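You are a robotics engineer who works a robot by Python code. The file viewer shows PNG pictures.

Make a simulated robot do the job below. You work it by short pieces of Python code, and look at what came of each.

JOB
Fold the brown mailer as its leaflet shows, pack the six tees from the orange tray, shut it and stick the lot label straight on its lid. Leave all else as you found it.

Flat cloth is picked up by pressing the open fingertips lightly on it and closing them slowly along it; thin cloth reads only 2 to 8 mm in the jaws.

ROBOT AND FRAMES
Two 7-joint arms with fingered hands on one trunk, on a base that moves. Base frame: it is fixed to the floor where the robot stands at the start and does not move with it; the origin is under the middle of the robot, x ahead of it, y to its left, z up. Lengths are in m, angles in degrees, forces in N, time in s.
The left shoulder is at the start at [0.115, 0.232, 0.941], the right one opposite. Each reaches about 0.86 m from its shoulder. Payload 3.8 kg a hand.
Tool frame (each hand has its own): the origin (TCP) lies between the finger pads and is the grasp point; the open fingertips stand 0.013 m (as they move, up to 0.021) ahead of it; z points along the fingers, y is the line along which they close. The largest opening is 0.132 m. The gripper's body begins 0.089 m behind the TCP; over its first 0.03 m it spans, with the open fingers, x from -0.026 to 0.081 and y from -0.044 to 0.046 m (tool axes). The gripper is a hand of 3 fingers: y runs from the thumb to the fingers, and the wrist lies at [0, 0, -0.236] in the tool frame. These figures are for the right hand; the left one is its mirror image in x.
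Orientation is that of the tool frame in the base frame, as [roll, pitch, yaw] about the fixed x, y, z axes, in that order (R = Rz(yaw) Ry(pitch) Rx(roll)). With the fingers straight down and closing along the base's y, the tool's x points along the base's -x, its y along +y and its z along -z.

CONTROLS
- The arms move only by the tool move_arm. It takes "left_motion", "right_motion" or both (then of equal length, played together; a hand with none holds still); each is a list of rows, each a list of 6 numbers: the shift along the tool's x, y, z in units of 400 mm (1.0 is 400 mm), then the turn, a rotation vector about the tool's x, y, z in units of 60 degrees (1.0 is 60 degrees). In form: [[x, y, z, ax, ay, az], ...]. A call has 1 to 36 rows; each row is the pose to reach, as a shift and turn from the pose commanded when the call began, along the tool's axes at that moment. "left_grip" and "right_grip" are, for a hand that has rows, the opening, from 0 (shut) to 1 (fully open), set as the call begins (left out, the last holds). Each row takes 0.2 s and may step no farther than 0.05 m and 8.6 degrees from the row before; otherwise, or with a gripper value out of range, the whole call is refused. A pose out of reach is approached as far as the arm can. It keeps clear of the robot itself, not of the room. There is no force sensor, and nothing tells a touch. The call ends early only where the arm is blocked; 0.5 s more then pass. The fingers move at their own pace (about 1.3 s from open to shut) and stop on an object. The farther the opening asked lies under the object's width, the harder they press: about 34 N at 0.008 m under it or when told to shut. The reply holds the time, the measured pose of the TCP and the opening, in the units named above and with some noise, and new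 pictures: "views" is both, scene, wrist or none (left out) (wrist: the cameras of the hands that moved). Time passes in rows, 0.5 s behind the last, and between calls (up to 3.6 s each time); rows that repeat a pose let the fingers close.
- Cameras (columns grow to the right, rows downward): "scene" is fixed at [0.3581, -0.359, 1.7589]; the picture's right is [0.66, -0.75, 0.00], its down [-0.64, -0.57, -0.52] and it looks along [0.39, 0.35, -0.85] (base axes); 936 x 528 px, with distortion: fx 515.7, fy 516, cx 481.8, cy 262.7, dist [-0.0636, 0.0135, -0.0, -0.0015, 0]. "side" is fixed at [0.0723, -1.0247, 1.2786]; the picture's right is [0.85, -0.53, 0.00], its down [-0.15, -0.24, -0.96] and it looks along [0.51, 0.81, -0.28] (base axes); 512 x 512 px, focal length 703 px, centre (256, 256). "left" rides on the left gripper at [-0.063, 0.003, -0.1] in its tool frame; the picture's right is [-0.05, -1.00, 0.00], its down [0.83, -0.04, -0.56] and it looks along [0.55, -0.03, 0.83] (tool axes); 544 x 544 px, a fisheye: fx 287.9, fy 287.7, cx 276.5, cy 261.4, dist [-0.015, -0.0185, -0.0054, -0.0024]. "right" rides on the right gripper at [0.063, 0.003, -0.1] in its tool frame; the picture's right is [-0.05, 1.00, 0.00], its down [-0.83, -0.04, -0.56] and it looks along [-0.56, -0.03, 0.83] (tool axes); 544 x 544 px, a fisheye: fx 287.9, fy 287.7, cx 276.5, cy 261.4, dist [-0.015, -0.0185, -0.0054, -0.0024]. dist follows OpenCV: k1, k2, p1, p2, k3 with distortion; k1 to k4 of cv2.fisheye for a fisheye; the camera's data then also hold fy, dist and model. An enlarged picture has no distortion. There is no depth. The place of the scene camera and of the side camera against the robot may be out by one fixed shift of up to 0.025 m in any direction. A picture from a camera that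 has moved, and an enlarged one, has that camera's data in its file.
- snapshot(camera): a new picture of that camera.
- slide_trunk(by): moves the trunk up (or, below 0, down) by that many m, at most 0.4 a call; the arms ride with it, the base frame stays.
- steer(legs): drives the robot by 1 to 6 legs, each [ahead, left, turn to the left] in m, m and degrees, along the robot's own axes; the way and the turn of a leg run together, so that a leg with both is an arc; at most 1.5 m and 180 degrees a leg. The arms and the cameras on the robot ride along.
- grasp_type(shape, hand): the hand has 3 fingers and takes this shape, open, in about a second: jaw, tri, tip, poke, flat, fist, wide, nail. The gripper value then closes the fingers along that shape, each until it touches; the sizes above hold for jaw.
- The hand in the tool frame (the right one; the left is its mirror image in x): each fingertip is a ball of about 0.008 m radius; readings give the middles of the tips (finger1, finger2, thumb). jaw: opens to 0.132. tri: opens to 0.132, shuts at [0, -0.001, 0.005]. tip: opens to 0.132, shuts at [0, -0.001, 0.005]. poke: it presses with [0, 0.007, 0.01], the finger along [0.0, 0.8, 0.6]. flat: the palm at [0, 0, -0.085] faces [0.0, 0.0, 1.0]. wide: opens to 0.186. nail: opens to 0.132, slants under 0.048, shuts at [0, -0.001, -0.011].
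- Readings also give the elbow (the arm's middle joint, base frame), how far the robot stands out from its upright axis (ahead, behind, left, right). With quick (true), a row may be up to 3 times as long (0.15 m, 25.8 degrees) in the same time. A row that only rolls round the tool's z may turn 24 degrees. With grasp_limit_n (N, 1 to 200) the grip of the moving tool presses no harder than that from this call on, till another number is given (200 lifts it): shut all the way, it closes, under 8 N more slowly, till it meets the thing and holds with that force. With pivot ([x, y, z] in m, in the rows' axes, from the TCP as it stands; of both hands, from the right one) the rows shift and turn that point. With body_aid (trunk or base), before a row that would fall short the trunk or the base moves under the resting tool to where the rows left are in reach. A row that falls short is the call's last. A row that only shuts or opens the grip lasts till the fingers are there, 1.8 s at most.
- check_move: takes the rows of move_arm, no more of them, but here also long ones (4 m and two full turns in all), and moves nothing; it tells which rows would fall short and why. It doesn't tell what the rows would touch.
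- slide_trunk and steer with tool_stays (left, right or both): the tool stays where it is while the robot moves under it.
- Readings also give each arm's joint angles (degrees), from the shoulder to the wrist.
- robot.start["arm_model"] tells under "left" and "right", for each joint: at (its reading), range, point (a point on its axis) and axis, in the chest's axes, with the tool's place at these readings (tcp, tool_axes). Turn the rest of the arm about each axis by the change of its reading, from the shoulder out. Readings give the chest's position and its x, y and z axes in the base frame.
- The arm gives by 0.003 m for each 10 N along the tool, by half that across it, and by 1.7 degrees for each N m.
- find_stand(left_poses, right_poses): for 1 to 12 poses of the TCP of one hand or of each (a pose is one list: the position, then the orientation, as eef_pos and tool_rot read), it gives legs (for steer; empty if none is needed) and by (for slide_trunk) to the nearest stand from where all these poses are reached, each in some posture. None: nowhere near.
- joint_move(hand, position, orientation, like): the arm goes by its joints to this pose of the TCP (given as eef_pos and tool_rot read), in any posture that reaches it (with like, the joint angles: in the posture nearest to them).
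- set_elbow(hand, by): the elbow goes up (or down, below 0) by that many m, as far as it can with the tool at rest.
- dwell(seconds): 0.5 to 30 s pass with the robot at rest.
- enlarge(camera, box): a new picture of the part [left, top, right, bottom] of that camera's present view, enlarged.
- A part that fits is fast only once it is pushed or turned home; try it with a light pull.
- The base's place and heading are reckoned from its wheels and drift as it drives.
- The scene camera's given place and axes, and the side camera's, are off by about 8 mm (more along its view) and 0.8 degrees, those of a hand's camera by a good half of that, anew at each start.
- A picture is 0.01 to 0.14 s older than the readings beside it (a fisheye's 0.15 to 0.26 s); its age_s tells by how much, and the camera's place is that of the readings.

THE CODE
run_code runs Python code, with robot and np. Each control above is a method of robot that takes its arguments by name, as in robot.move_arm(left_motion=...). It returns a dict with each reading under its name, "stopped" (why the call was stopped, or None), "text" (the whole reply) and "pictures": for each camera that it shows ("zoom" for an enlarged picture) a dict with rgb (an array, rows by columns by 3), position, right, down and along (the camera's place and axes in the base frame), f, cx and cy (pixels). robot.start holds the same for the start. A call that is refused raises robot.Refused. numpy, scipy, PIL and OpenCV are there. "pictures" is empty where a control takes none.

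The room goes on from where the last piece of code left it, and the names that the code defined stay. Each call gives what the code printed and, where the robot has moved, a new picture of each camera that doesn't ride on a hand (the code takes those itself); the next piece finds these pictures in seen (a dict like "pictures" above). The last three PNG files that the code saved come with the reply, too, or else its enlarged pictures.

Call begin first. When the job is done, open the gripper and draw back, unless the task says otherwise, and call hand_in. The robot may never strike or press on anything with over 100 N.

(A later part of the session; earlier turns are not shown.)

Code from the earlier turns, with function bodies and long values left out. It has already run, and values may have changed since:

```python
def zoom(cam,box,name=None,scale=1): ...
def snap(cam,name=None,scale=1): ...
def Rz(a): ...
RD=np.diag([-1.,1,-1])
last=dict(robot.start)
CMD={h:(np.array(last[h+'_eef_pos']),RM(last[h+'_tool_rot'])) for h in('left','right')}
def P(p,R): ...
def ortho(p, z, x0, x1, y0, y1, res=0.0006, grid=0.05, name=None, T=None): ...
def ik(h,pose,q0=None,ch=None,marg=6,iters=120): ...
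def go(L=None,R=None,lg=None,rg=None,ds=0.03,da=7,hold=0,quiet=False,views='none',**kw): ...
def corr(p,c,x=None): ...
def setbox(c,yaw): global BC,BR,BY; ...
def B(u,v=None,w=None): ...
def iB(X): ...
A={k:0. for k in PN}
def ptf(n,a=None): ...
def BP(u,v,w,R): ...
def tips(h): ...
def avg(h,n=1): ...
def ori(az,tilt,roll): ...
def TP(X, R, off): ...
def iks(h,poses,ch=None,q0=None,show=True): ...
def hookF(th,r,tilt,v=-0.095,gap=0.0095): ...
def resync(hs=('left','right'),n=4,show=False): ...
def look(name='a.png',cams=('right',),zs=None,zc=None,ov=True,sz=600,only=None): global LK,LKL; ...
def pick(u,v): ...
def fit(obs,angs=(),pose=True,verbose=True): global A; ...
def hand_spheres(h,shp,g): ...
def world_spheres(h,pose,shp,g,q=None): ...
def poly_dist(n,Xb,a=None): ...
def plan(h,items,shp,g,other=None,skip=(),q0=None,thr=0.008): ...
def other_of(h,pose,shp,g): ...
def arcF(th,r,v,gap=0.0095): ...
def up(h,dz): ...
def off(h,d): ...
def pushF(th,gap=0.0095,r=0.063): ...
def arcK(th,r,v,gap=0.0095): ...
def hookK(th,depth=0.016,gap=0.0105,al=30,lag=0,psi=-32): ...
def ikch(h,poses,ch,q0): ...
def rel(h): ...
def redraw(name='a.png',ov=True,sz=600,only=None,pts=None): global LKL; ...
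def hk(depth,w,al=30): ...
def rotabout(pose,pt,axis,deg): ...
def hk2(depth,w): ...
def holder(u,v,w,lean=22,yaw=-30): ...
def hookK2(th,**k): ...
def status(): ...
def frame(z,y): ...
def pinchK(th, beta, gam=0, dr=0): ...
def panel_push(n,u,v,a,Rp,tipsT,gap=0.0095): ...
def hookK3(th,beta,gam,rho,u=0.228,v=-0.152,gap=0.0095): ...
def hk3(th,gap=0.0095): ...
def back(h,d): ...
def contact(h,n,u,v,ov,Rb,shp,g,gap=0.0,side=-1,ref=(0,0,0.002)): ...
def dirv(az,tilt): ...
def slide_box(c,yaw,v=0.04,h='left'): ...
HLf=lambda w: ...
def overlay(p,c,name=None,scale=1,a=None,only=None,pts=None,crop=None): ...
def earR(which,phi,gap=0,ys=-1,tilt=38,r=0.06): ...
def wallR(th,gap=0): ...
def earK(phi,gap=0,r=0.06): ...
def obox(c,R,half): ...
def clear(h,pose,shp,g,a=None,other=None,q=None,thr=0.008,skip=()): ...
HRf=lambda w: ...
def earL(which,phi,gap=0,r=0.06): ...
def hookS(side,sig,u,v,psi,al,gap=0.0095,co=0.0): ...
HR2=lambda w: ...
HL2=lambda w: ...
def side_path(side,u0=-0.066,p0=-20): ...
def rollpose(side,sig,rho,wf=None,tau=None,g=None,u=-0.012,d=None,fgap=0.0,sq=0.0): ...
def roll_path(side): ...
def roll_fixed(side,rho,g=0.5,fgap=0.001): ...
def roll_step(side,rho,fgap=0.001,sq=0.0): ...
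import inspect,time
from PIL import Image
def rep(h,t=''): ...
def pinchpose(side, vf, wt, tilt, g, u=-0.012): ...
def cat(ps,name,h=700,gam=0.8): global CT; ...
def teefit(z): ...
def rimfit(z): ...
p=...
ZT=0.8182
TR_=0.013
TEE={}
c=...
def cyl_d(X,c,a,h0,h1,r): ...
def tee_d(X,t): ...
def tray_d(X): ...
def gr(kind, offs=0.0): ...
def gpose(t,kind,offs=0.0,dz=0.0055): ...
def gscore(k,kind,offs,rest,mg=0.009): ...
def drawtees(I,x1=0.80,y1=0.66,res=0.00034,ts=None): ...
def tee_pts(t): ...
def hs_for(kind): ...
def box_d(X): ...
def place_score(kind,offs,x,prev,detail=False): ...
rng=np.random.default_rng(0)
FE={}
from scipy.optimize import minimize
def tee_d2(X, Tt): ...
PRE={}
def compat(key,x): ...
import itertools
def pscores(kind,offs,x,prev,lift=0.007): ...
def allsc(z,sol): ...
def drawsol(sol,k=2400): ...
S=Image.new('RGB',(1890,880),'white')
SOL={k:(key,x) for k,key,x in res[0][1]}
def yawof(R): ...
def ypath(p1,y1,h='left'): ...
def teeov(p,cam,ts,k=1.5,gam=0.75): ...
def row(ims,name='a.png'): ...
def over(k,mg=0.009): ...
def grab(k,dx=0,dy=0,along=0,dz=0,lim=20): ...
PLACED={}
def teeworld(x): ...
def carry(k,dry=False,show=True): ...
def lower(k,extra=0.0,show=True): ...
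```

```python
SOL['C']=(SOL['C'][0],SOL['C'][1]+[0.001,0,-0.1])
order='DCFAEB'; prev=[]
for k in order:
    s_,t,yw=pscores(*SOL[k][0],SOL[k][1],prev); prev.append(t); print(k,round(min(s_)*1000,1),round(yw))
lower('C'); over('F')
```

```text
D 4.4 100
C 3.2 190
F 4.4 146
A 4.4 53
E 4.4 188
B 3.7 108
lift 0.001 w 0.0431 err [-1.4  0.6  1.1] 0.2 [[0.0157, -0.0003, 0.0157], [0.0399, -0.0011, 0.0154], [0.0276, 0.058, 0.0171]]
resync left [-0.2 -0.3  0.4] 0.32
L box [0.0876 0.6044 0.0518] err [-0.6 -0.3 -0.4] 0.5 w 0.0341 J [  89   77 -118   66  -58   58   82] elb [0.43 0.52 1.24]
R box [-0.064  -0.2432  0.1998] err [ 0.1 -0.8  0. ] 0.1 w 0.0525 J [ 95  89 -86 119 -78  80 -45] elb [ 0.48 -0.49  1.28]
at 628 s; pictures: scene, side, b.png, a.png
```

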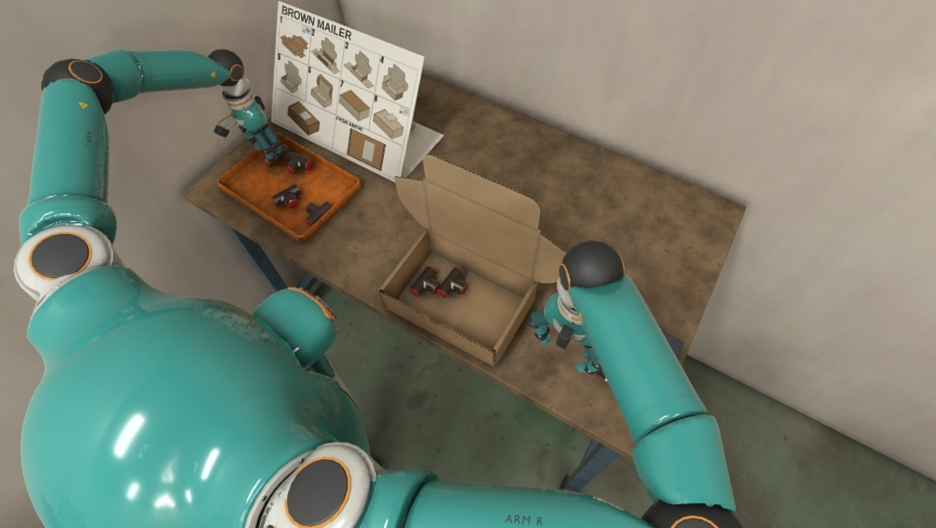

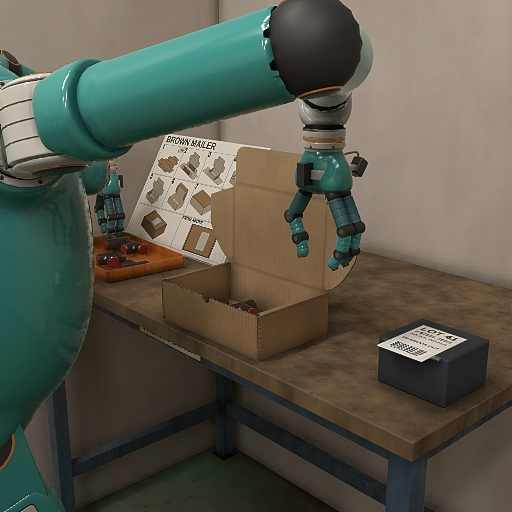

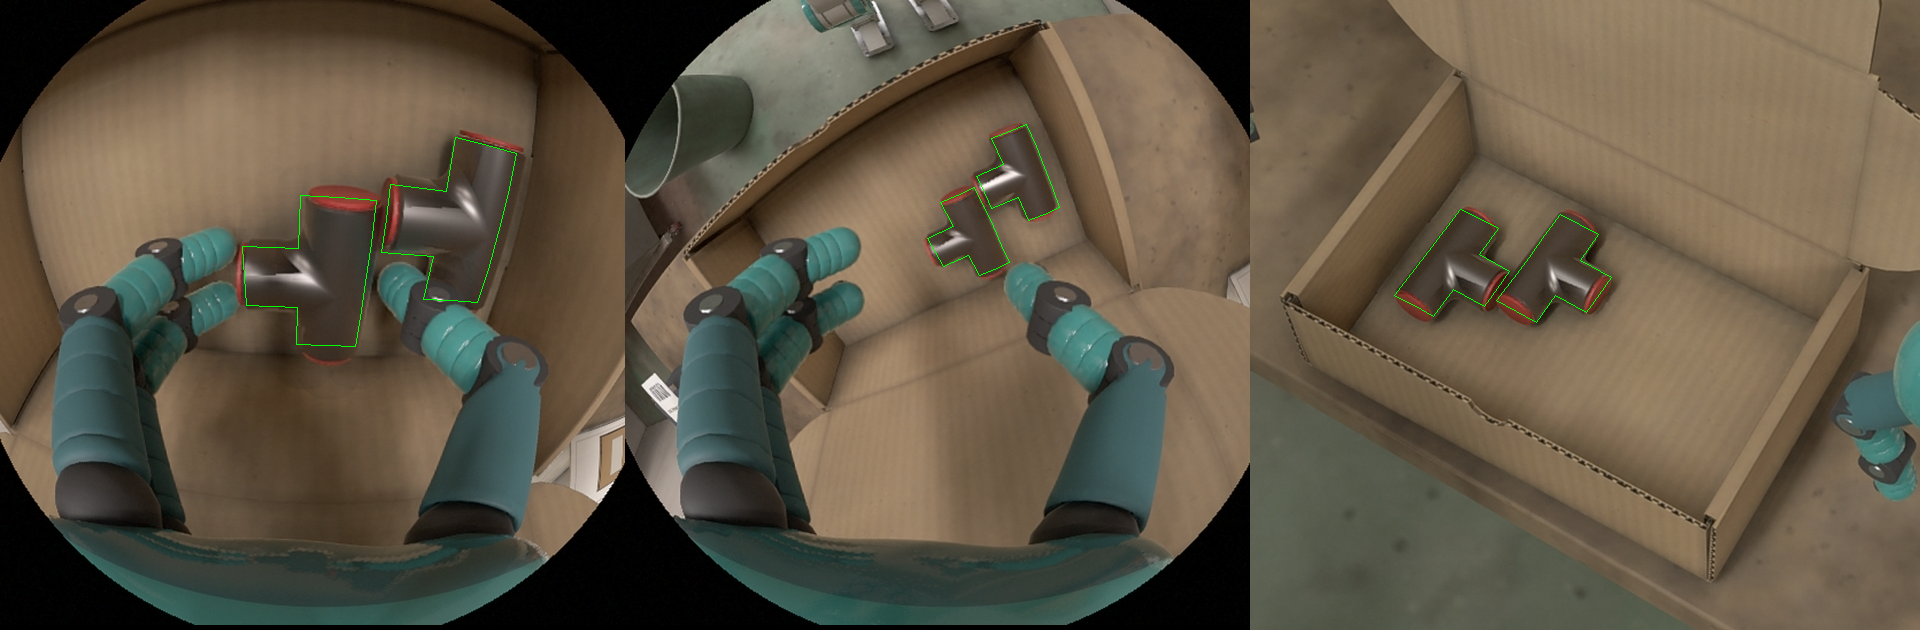

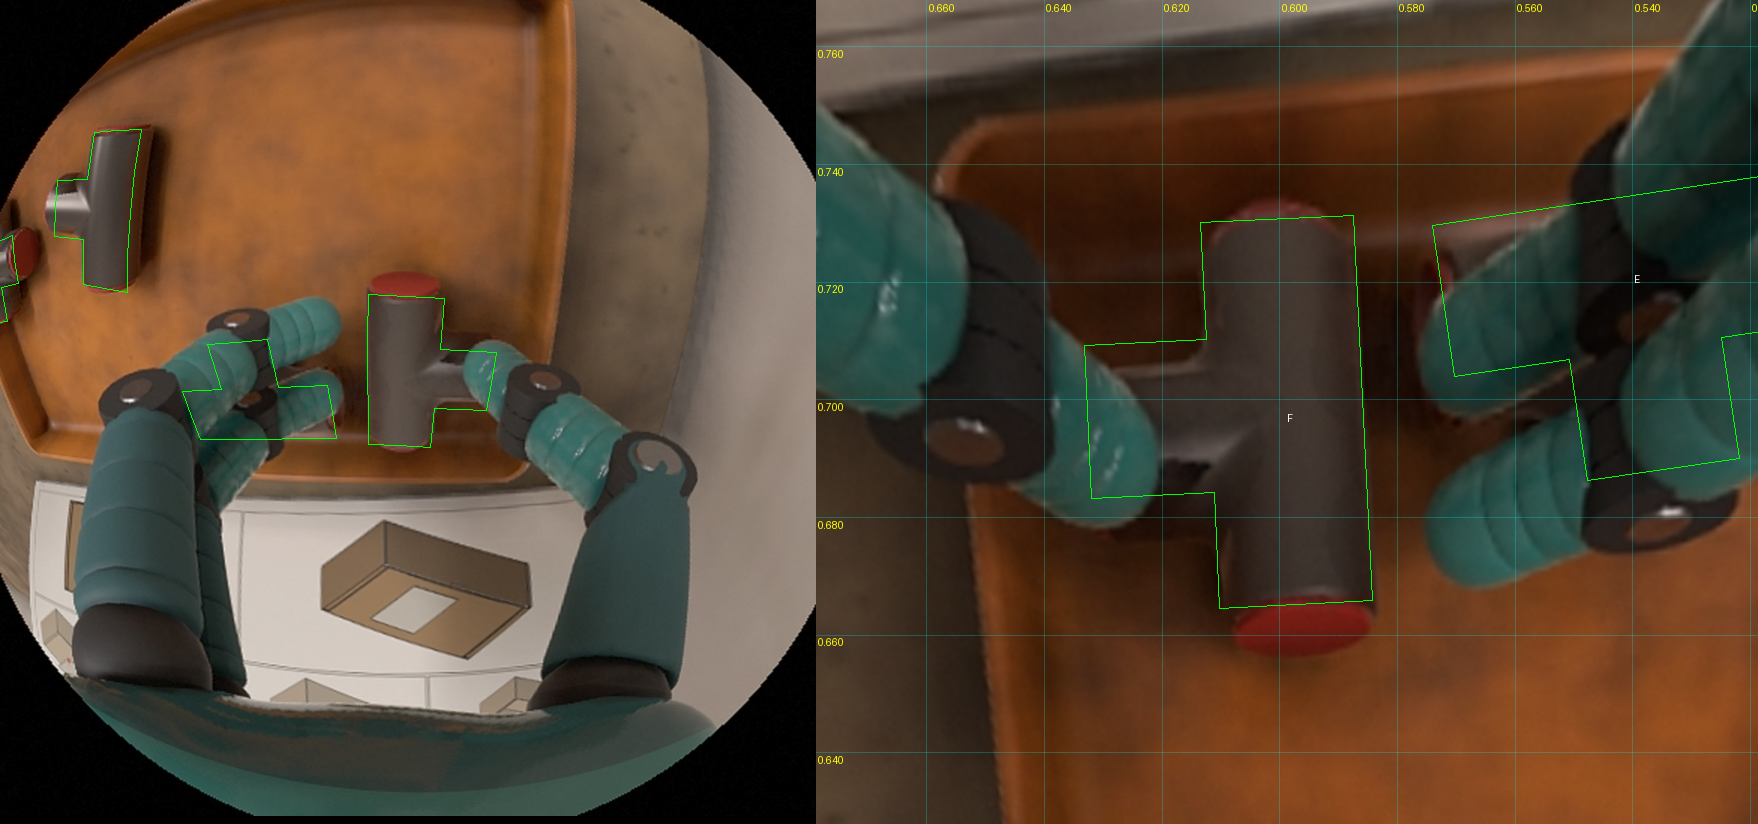

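```python
grab('F',-0.0038,0.0,dz=-0.0005,lim=25)
```

```text
down w 0.0341 err [-1.9  1.   1.2] 0.4 [[0.0679, 0.5832, 0.0162], [0.0914, 0.5799, 0.0165], [0.087, 0.6326, 0.0175]]
closed 0.0181 [[-0.0121, 0.0054, 0.0012], [0.0123, 0.0223, 0.0059], [-0.0003, -0.014, 0.0014]]
lifted 0.0164 [[-0.0127, 0.0059, 0.0028], [0.0123, 0.0223, 0.0059], [-0.0003, -0.014, 0.0014]]
at 633 s; pictures: scene, side, a.png
```

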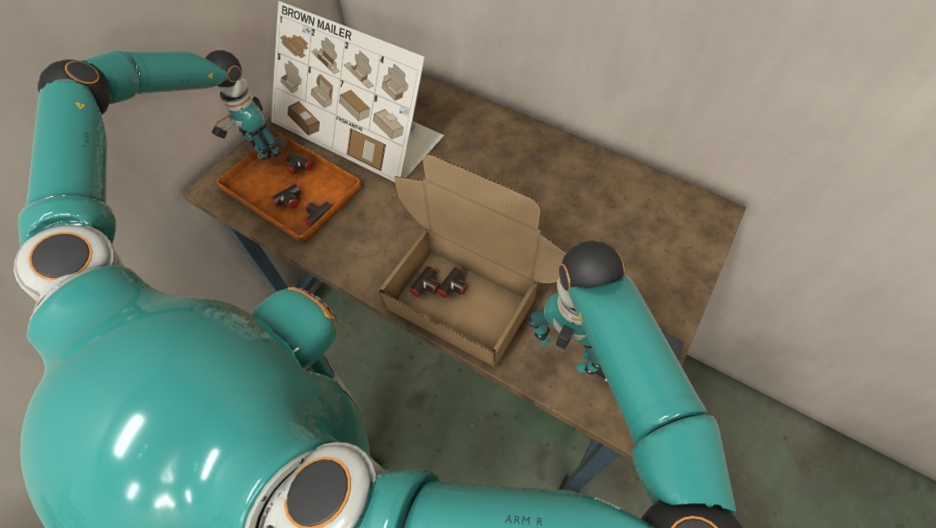

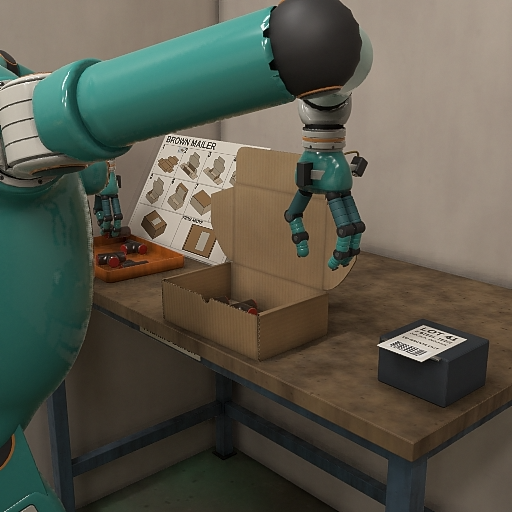

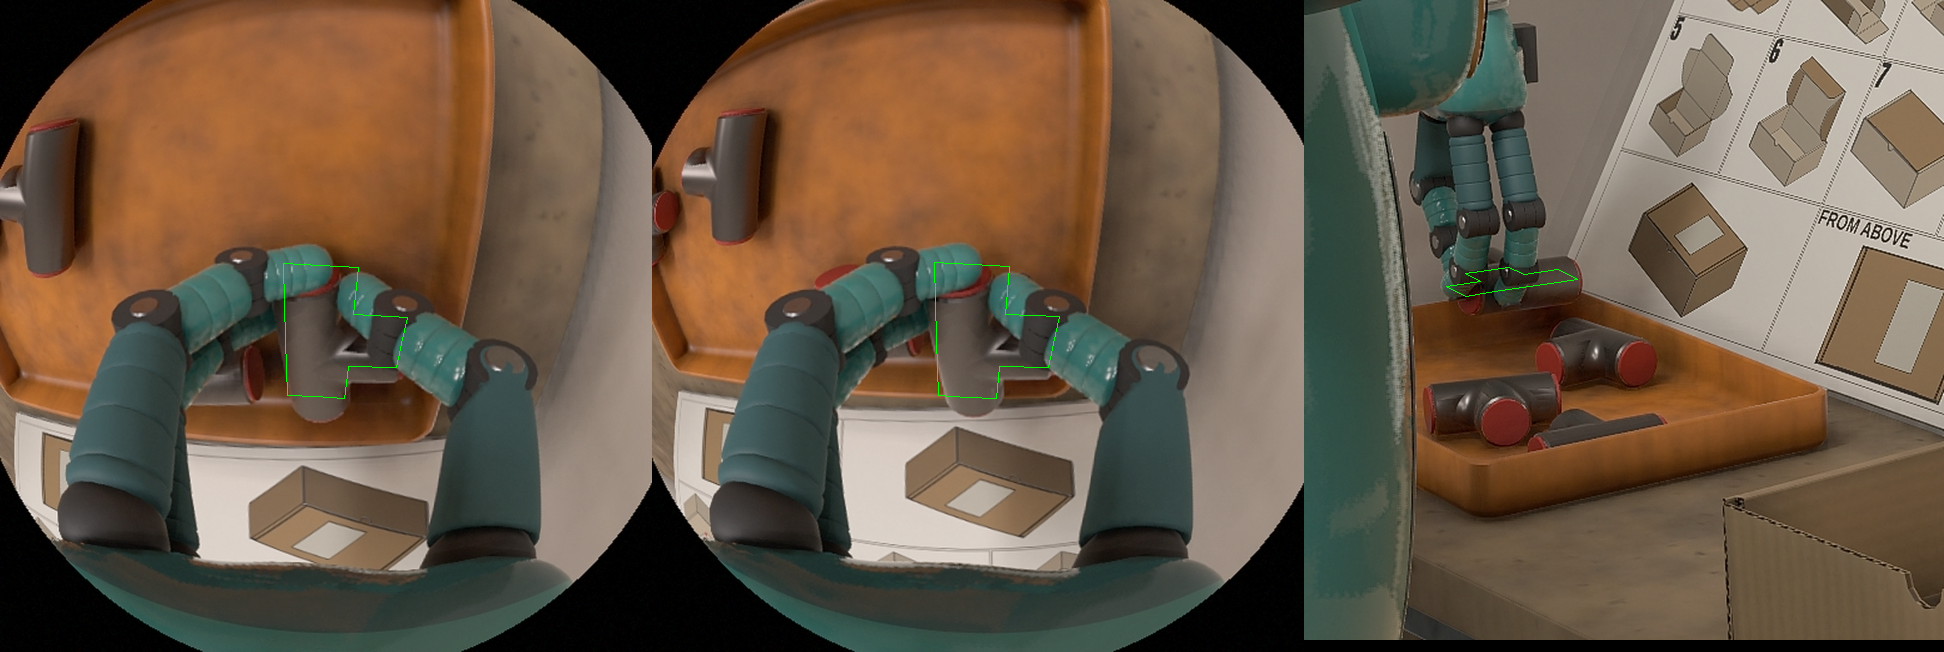

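```python
d=np.array([0.640,0.565,0])-np.r_[TEE['F'][0][:2],0]
go(L=P(CMD['left'][0]+d,CMD['left'][1]),ds=0.012,quiet=True); print(last['left_width'])
go(L=off('left',[0,0,-0.029]),ds=0.006,quiet=True); rep('left')
go(lg=0.3,hold=2,quiet=True); go(L=off('left',[0,0,0.06]),ds=0.012,quiet=True,hold=1)
TEE['F']=(TEE['F'][0]+d+[0.005,0,0],TEE['F'][1])
# re-plan the remaining layout without the across-the-arm grasp
def allsc2(z,sol):
    prev=[(iB(c)*[1,1,0]+[0,0,TR_],BR.T@b) for c,b in PLACED.values()]; o=[]
    for i,(k,key) in enumerate(sol):
        s_,t,yw=pscores(*key,(z[3*i]/100,z[3*i+1]/100,z[3*i+2]/3),prev); s_[-1]=(186-yw)*0.001 if yw>0 else (yw+90)*0.001; o+=s_; prev.append(t)
    return np.array(o)*1000
res2=[]; t0=time.time()
for kF,kA in itertools.product('bc','bc'):
    sol=[('F',(kF,0)),('A',(kA,0)),('E',SOL['E'][0]),('B',SOL['B'][0])]
    for trial in range(3):
        pick_=lambda key,cond:(lambda F_:F_[rng.integers(len(F_))])(FE[key][cond(FE[key])])
        xs=[pick_((kF,0),lambda F_:(F_[:,0]>0.02)&(F_[:,1]<-0.045)),pick_((kA,0),lambda F_:(F_[:,0]<-0.012)&(F_[:,1]<-0.05)),SOL['E'][1],SOL['B'][1]]
        z0=np.r_[np.ravel([[x[0]*100,x[1]*100,x[2]*3] for x in xs]),-5]
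        so=minimize(lambda z:-z[-1],z0,jac=lambda z:np.r_[np.zeros(12),-1],constraints={'type':'ineq','fun':lambda z:allsc2(z,sol)-z[-1]},method='SLSQP',options=dict(maxiter=30,eps=1e-3)); z=so.x
        res2.append((allsc2(z,sol).min(),[(k,SOL[k][0],SOL[k][1]) for k in 'DC']+[(k,key,np.array([z[3*i]/100,z[3*i+1]/100,z[3*i+2]/3])) for i,(k,key) in enumerate(sol)]))
res2.sort(key=lambda r:-r[0]); print(time.time()-t0)
S=Image.new('RGB',(1890,880),'white')
for i,r_ in enumerate(res2[:6]): print(round(r_[0],1)); S.paste(drawsol(r_[1]),((i%3)*630,(i//3)*440))
S.save('b.png')
p=snap('left'); c=TEE['F'][0]
row([teeov(p,'left',TEE.values()),drawtees(ortho(corr(p,'left'),ZT,c[0]-0.07,c[0]+0.07,c[1]-0.08,c[1]+0.08,res=0.00017,grid=0.02),c[0]+0.07,c[1]+0.08,0.00017)])
```

```text
0.0168
 w 0.0167 err [-2.7  0.9  1.5] 0.3 [[0.0102, 0.574, 0.0186], [0.0324, 0.5592, 0.0176], [0.0249, 0.5975, 0.0194]]
Traceback (most recent call last):
  File "code137", line 17, in <module>
    xs=[pick_((kF,0),lambda F_:(F_[:,0]>0.02)&(F_[:,1]<-0.045)),pick_((kA,0),lambda F_:(F_[:,0]<-0.012)&(F_[:,1]<-0.05)),SOL['E'][1],SOL['B'][1]]
        ~~~~~^^^^^^^^^^^^^^^^^^^^^^^^^^^^^^^^^^^^^^^^^^^^^^^^^^
  File "code137", line 16, in <lambda>
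    pick_=lambda key,cond:(lambda F_:F_[rng.integers(len(F_))])(FE[key][cond(FE[key])])
                          ~~~~~~~~~~~~~~~~~~~~~~~~~~~~~~~~~~~~~^^^^^^^^^^^^^^^^^^^^^^^^
  File "code137", line 16, in <lambda>
    pick_=lambda key,cond:(lambda F_:F_[rng.integers(len(F_))])(FE[key][cond(FE[key])])
                                        ~~~~~~~~~~~~^^^^^^^^^
ValueError: high <= 0
at 639 s; pictures: scene, side
```

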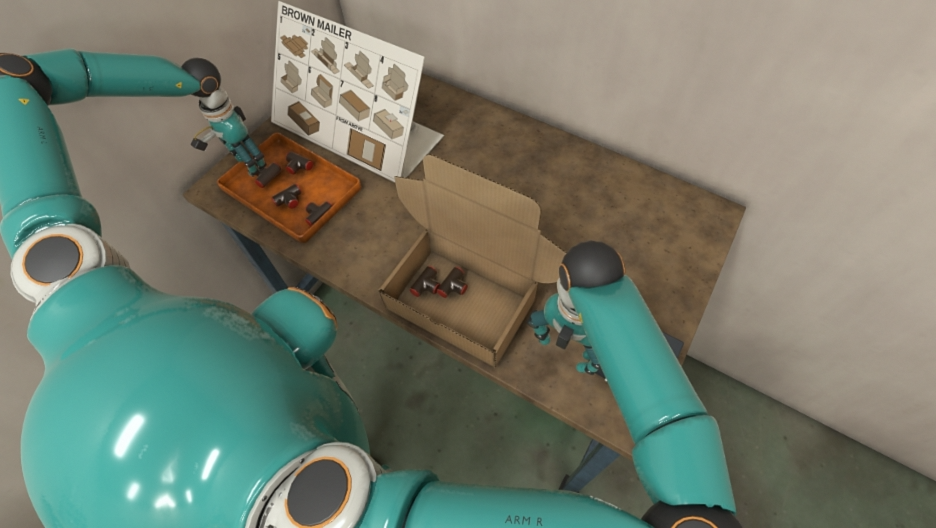

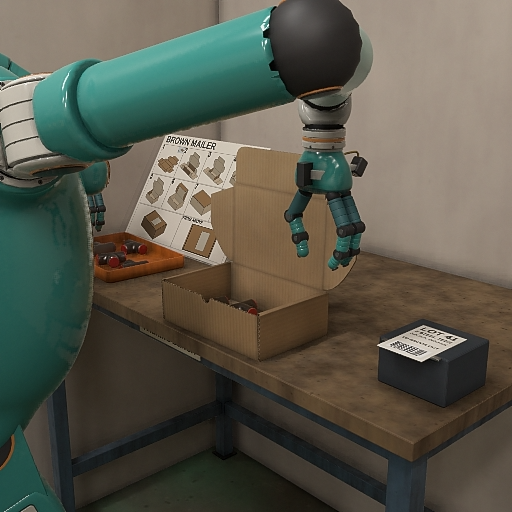

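```python
OPT2={'F':[('b',0),('c',0),('f+',0.003)],'A':[('b',0),('c',0),('f+',0.003)],'E':[('f+',0.003)],'B':[('f-',0.007)]}
base=[(k,SOL[k][0],SOL[k][1]) for k in 'DC']; cand=[]; t0=time.time()
while time.time()-t0<30:
    o=rng.permutation(list('FAEB')); sol=list(base); sc=1; dirn=rng.normal(size=2)
    for k in o:
        key=OPT2[k][rng.integers(len(OPT2[k]))]; F_=FE[key]; m=np.ones(len(F_))
        for _,_,x in sol: m=np.minimum(m,compat(key,x))
        ok=np.where(m>-0.005)[0]
        if not len(ok): break
        cen=PRE[key][2][ok].mean(1)[:,:2]
        val=np.abs(cen[:,1])*0.6+np.abs(cen[:,0]-0.008)*rng.uniform(0,1.5)+0.2*cen@dirn+rng.normal(size=len(ok))*0.004-(np.minimum(m[ok],0.03)*rng.uniform(0,2))
        i=ok[val.argmax()]; sol.append((k,key,F_[i])); sc=min(sc,m[i])
    if len(sol)==6: cand.append((sc,sol))
cand.sort(key=lambda c:-c[0]); print(len(cand),[round(c[0],4) for c in cand[:10]])
res2=[]; t0=time.time()
for sc,sl in cand:
    sol=[(k,key) for k,key,x in sl[2:]]; z0=np.r_[np.ravel([[x[0]*100,x[1]*100,x[2]*3] for _,_,x in sl[2:]]),-3]
    so=minimize(lambda z:-z[-1],z0,jac=lambda z:np.r_[np.zeros(12),-1],constraints={'type':'ineq','fun':lambda z:allsc2(z,sol)-z[-1]},method='SLSQP',options=dict(maxiter=25,eps=1e-3)); z=so.x
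    res2.append((allsc2(z,sol).min(),base+[(k,key,np.array([z[3*i]/100,z[3*i+1]/100,z[3*i+2]/3])) for i,(k,key) in enumerate(sol)]))
    if time.time()-t0>70: break
res2.sort(key=lambda r:-r[0]); print(len(res2))
S=Image.new('RGB',(1890,880),'white')
for i,r_ in enumerate(res2[:6]): print(round(r_[0],1)); S.paste(drawsol(r_[1]),((i%3)*630,(i//3)*440))
S.save('b.png')
p=snap('left'); c=TEE['F'][0]
row([teeov(p,'left',TEE.values()),drawtees(ortho(corr(p,'left'),ZT,c[0]-0.07,c[0]+0.07,c[1]-0.08,c[1]+0.08,res=0.00017,grid=0.02),c[0]+0.07,c[1]+0.08,0.00017)])
```

```text
597 [np.float64(-0.0026), np.float64(-0.0029), np.float64(-0.003), np.float64(-0.0032), np.float64(-0.0032), np.float64(-0.0032), np.float64(-0.0032), np.float64(-0.0032), np.float64(-0.0032), np.float64(-0.0032)]
18
2.5
2.5
2.1
1.7
1.7
1.7
at 639 s; pictures: b.png, a.png
```

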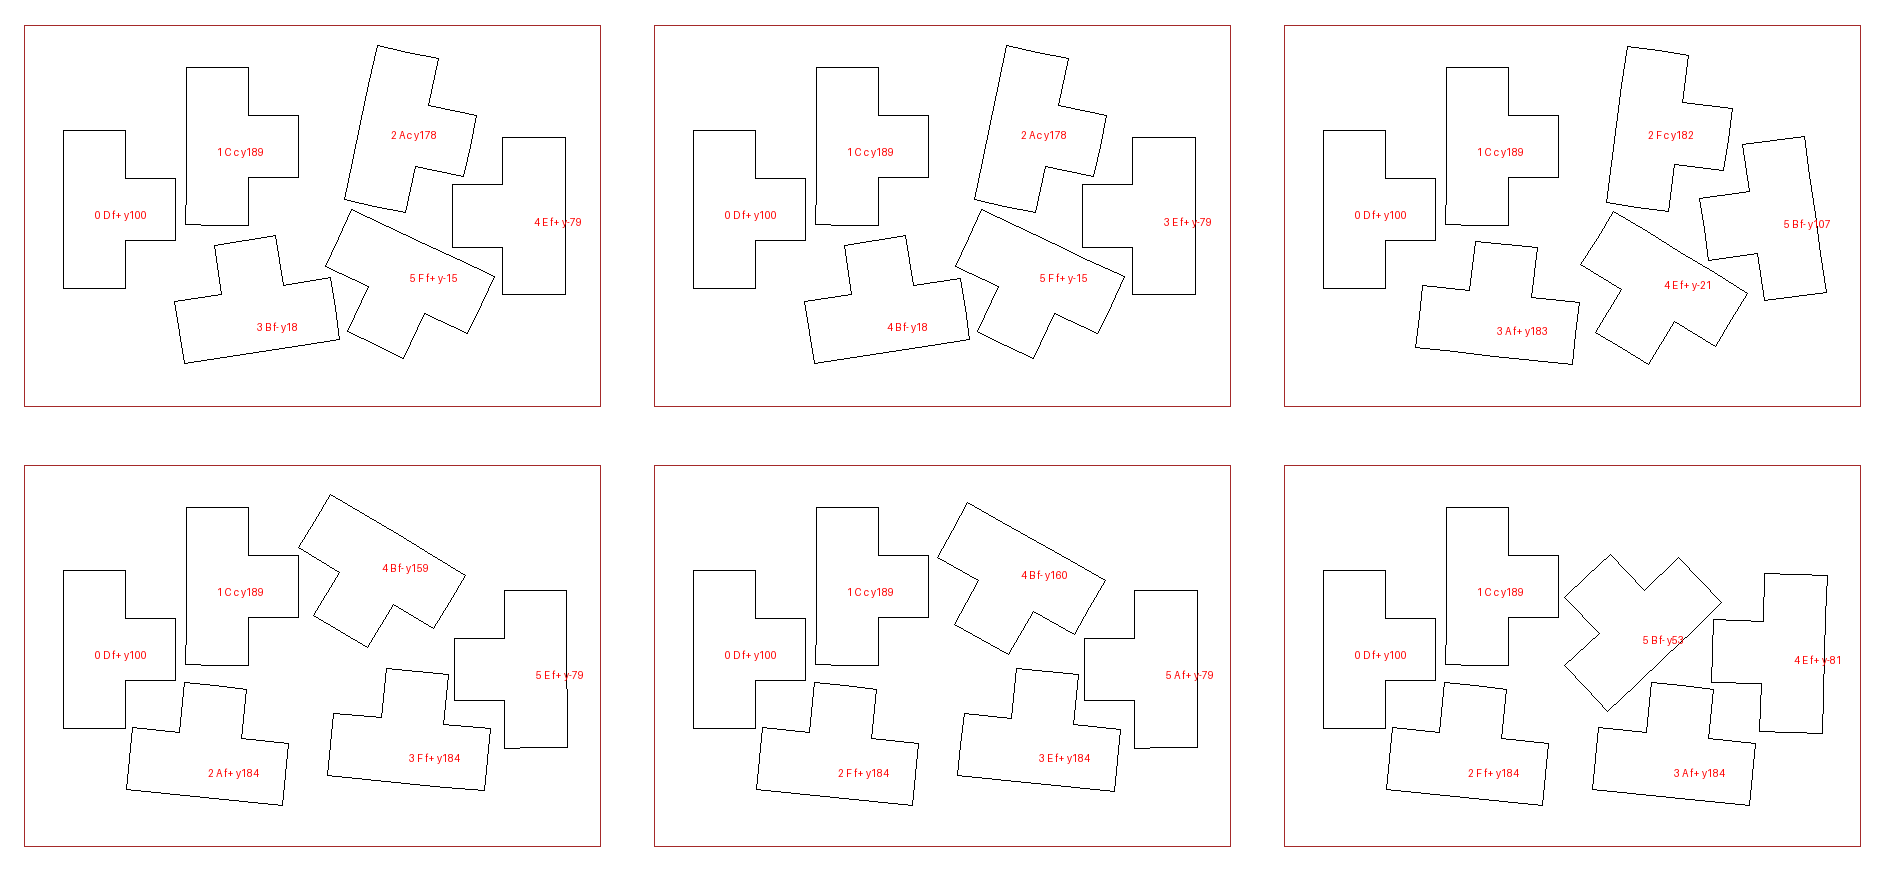

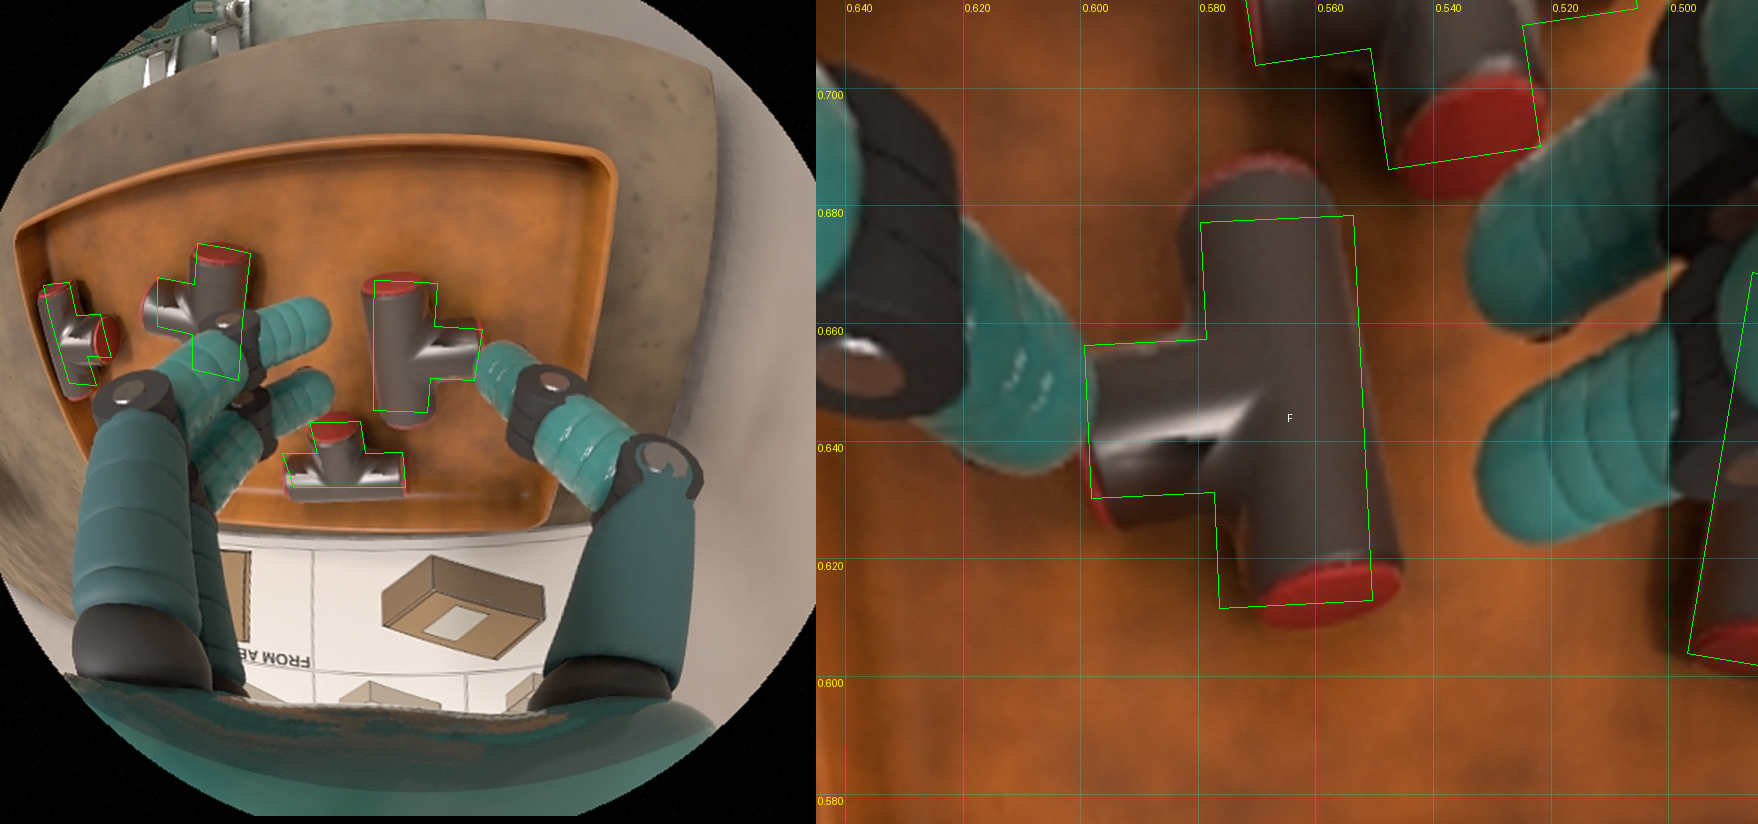

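```python
SOL={k:(key,x) for k,key,x in res2[2][1]}; print(SOL)
TEE['F']=(np.array([0.6455,0.5643,ZT]),np.array([np.cos(np.radians(101.5)),np.sin(np.radians(101.5)),0]))
for k in 'FAEB': print(k,gscore(k,*SOL[k][0],TEE))
over('F')
```

```text
{'D': (('f+', 0.005), array([0.0028, 0.0906, 4.7124])), 'C': (('c', 0), array([0.029 , 0.0394, 4.7085])), np.str_('F'): (('c', 0), array([ 0.0362, -0.0315,  4.5796])), np.str_('A'): (('f+', 0.003), array([-0.0454,  0.0311, -0.1079])), np.str_('E'): (('f+', 0.003), array([-0.0263, -0.0385,  2.5946])), np.str_('B'): (('f-', 0.007), array([-0.001 , -0.0885,  1.7086]))}
F (np.float64(0.003136074766764087), {}, np.float64(11.5))
A (np.float64(-0.0006558763543450599), {}, np.float64(80.28943073398659))
E (np.float64(0.01197508247825183), {}, np.float64(8.471144633014887))
B (np.float64(0.0017847349799811427), {}, np.float64(92.03503445685988))
resync left [-2.6  1.9  1.3] 0.57
L box [0.0539 0.5868 0.0504] err [ 1.3 -1.6 -1.8] 0.4 w 0.0549 J [  87   85 -110   80  -69   57  -79] elb [0.39 0.54 1.25]
R box [-0.0642 -0.2431  0.2001] err [-0.1 -0.8  0.3] 0.1 w 0.0525 J [ 96  89 -85 120 -78  80 -45] elb [ 0.48 -0.49  1.28]
at 647 s; pictures: scene, side, a.png
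```

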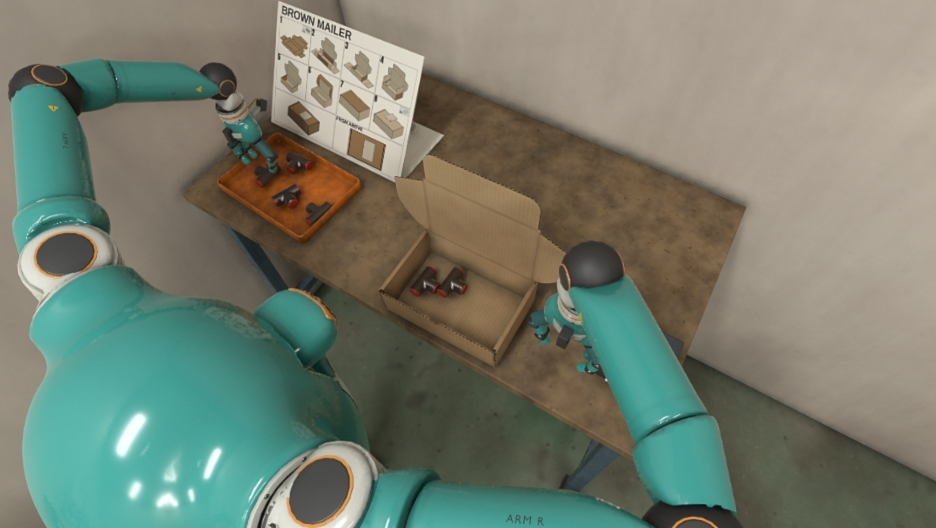

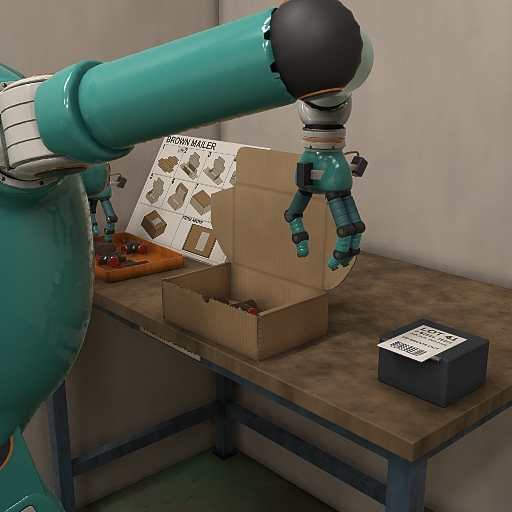

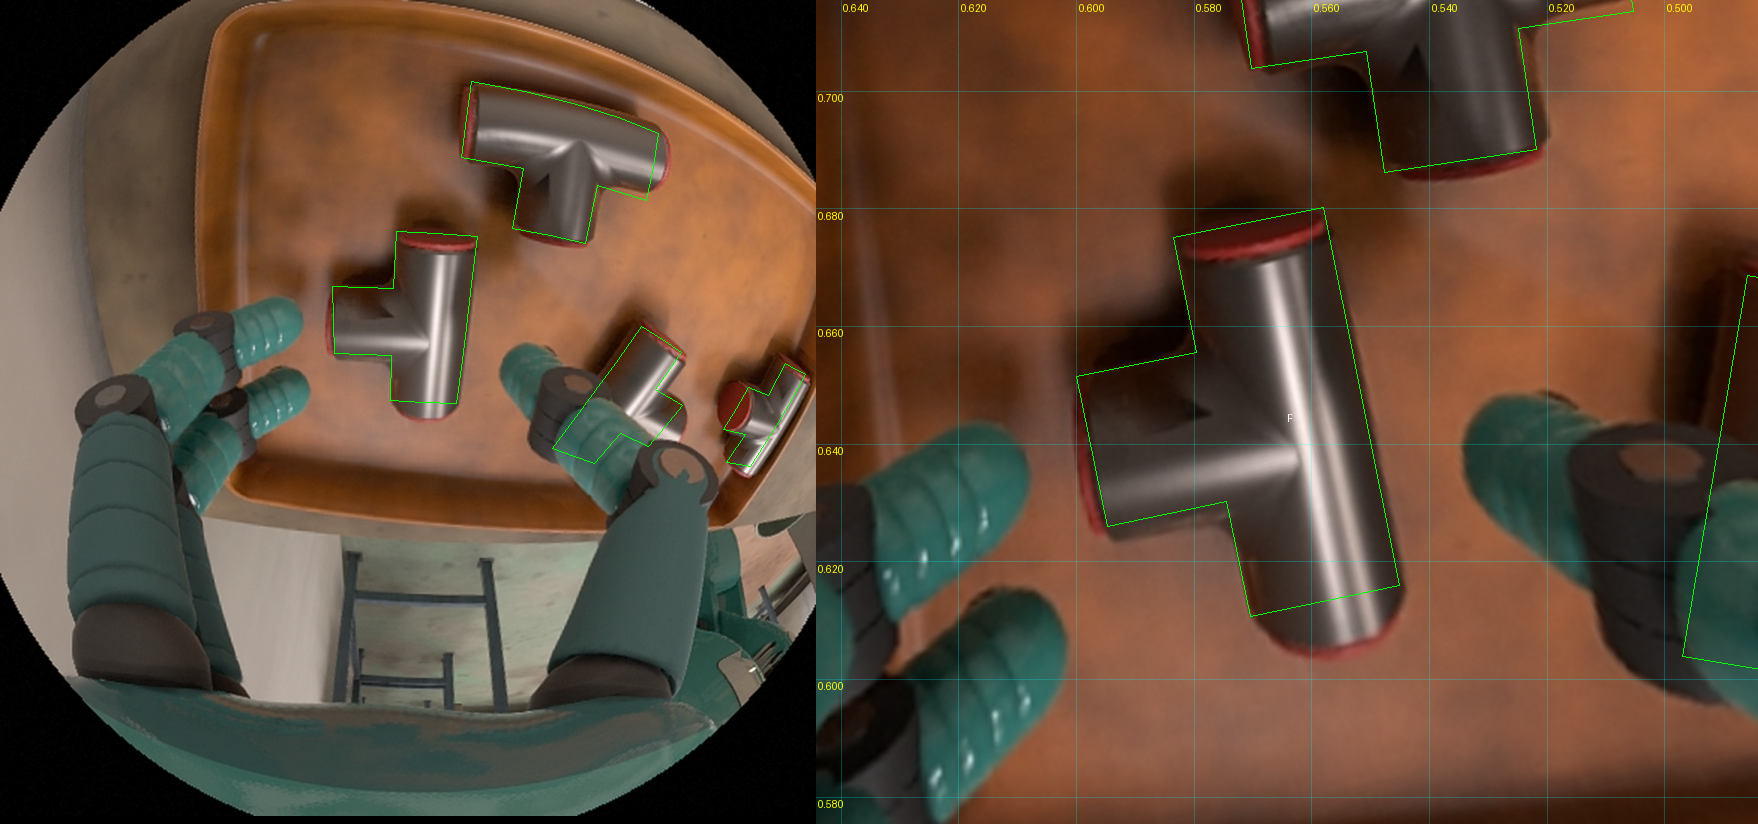

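```python
grab('F',-0.0015,-0.0005); Image.open('a.png').save('c.png')
def good(w):
    t=np.array(last['left_fingertips']); return abs(last['left_width']-w)<0.004 and abs(t[0,1]-t[1,1])<0.005
if good(0.043): carry('F')
```

```text
down w 0.0549 err [-1.  -1.5  0. ] 0.4 [[0.0603, 0.6241, 0.0173], [0.0353, 0.623, 0.017], [0.0487, 0.551, 0.018]]
closed 0.0432 [[-0.0123, 0.0305, 0.0049], [0.0119, 0.0305, 0.0044], [0.0007, -0.0297, 0.0039]]
lifted 0.0432 [[-0.0123, 0.0305, 0.0049], [0.0119, 0.0305, 0.0044], [0.0007, -0.0297, 0.0039]]
[ 0.035 -0.042  0.125] [ 117   11 -109   65  -56   65  152] m19 ['lid/blk 7', 'tuck/blk 8']
[ 0.035 -0.042  0.069] [ 108    9 -106   62  -65   64  154] m17 ['lid/blk 6', 'tuck/wrist 8']
[ 0.035 -0.042  0.021] [  99    7 -100   58  -76   66  155] m16 ['lid/blk 4', 'tuck/wrist 7', 'eKR/f+1 10', 'TR/f+1 12', 'IR/f+1 6']
resync left [-1.5  0.1  1.3] 0.20
L box [ 0.0342 -0.0439  0.1108] err [-0.6 -1.5  0.8] 0.2 w 0.043 J [ 111   11 -102   64  -65   68  155] elb [0.58 0.19 1.25]
R box [-0.0641 -0.2433  0.2002] err [-0.  -0.9  0.4] 0.1 w 0.0525 J [ 96  89 -85 120 -78  80 -45] elb [ 0.48 -0.49  1.29]
at 663 s; pictures: scene, side, c.png, a.png
```

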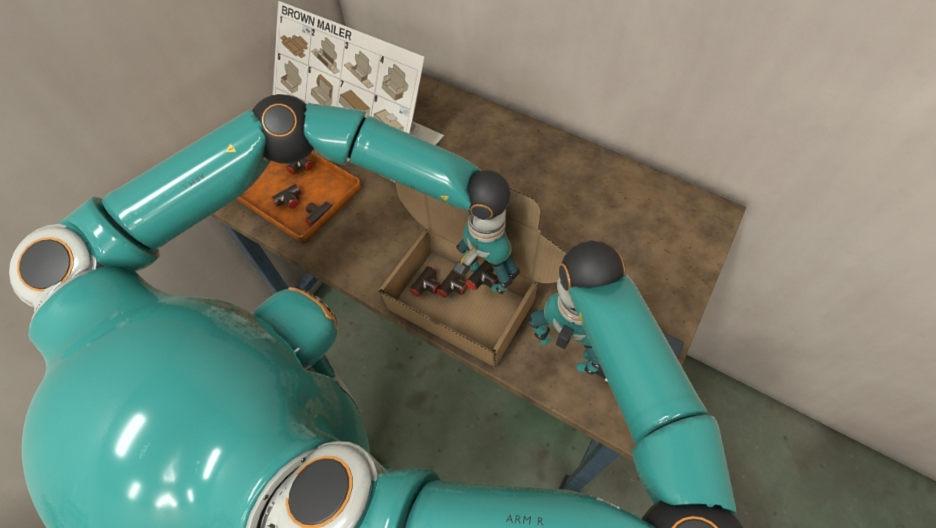

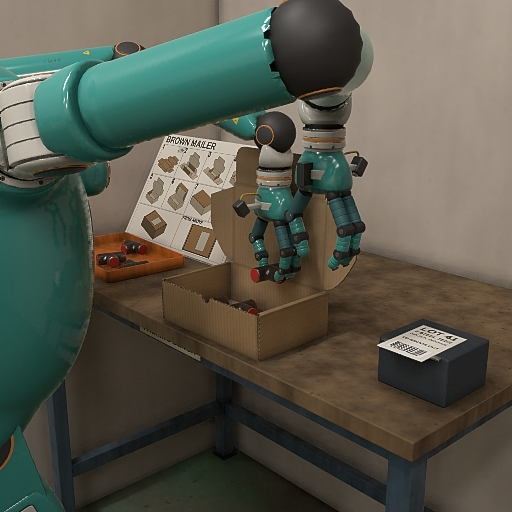

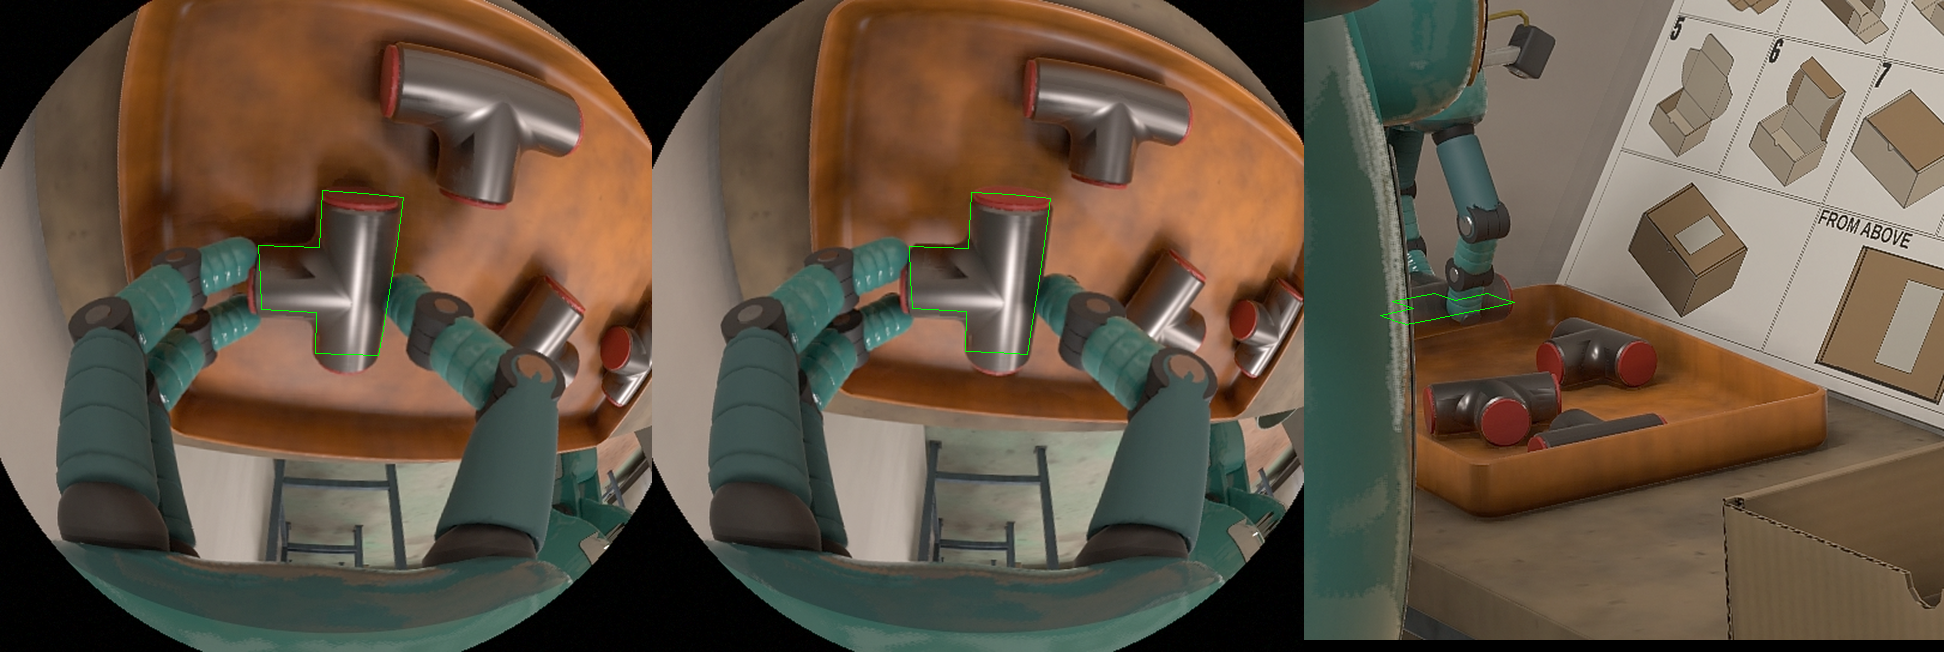

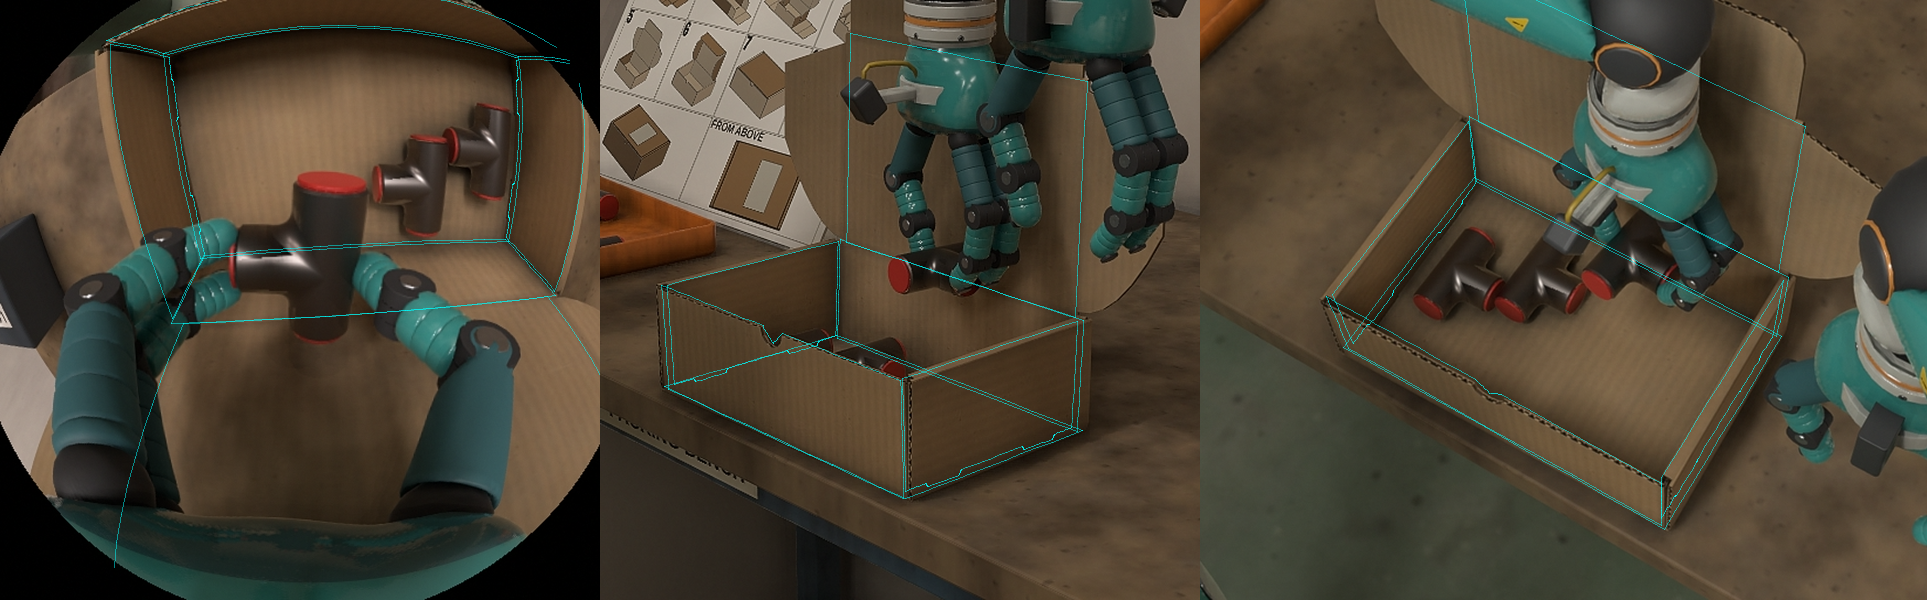

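```python
lower('F'); over('A',mg=0.008)
```

```text
lift 0.002 w 0.043 err [-0.5 -1.5  1.4] 0.2 [[0.0182, -0.0709, 0.0171], [0.0423, -0.0739, 0.0169], [0.0389, -0.0144, 0.018]]
resync left [ 1.3 -2.4 -1.7] 0.18
L box [0.0263 0.4933 0.053 ] err [1.1 0.8 0.8] 0.2 w 0.0733 J [  94   85 -115   99  -78   54   10] elb [0.4  0.53 1.26]
R box [-0.0642 -0.2432  0.2   ] err [-0.1 -0.9  0.2] 0.1 w 0.0525 J [ 96  89 -85 120 -78  80 -45] elb [ 0.48 -0.49  1.28]
at 677 s; pictures: scene, side, b.png, a.png
```

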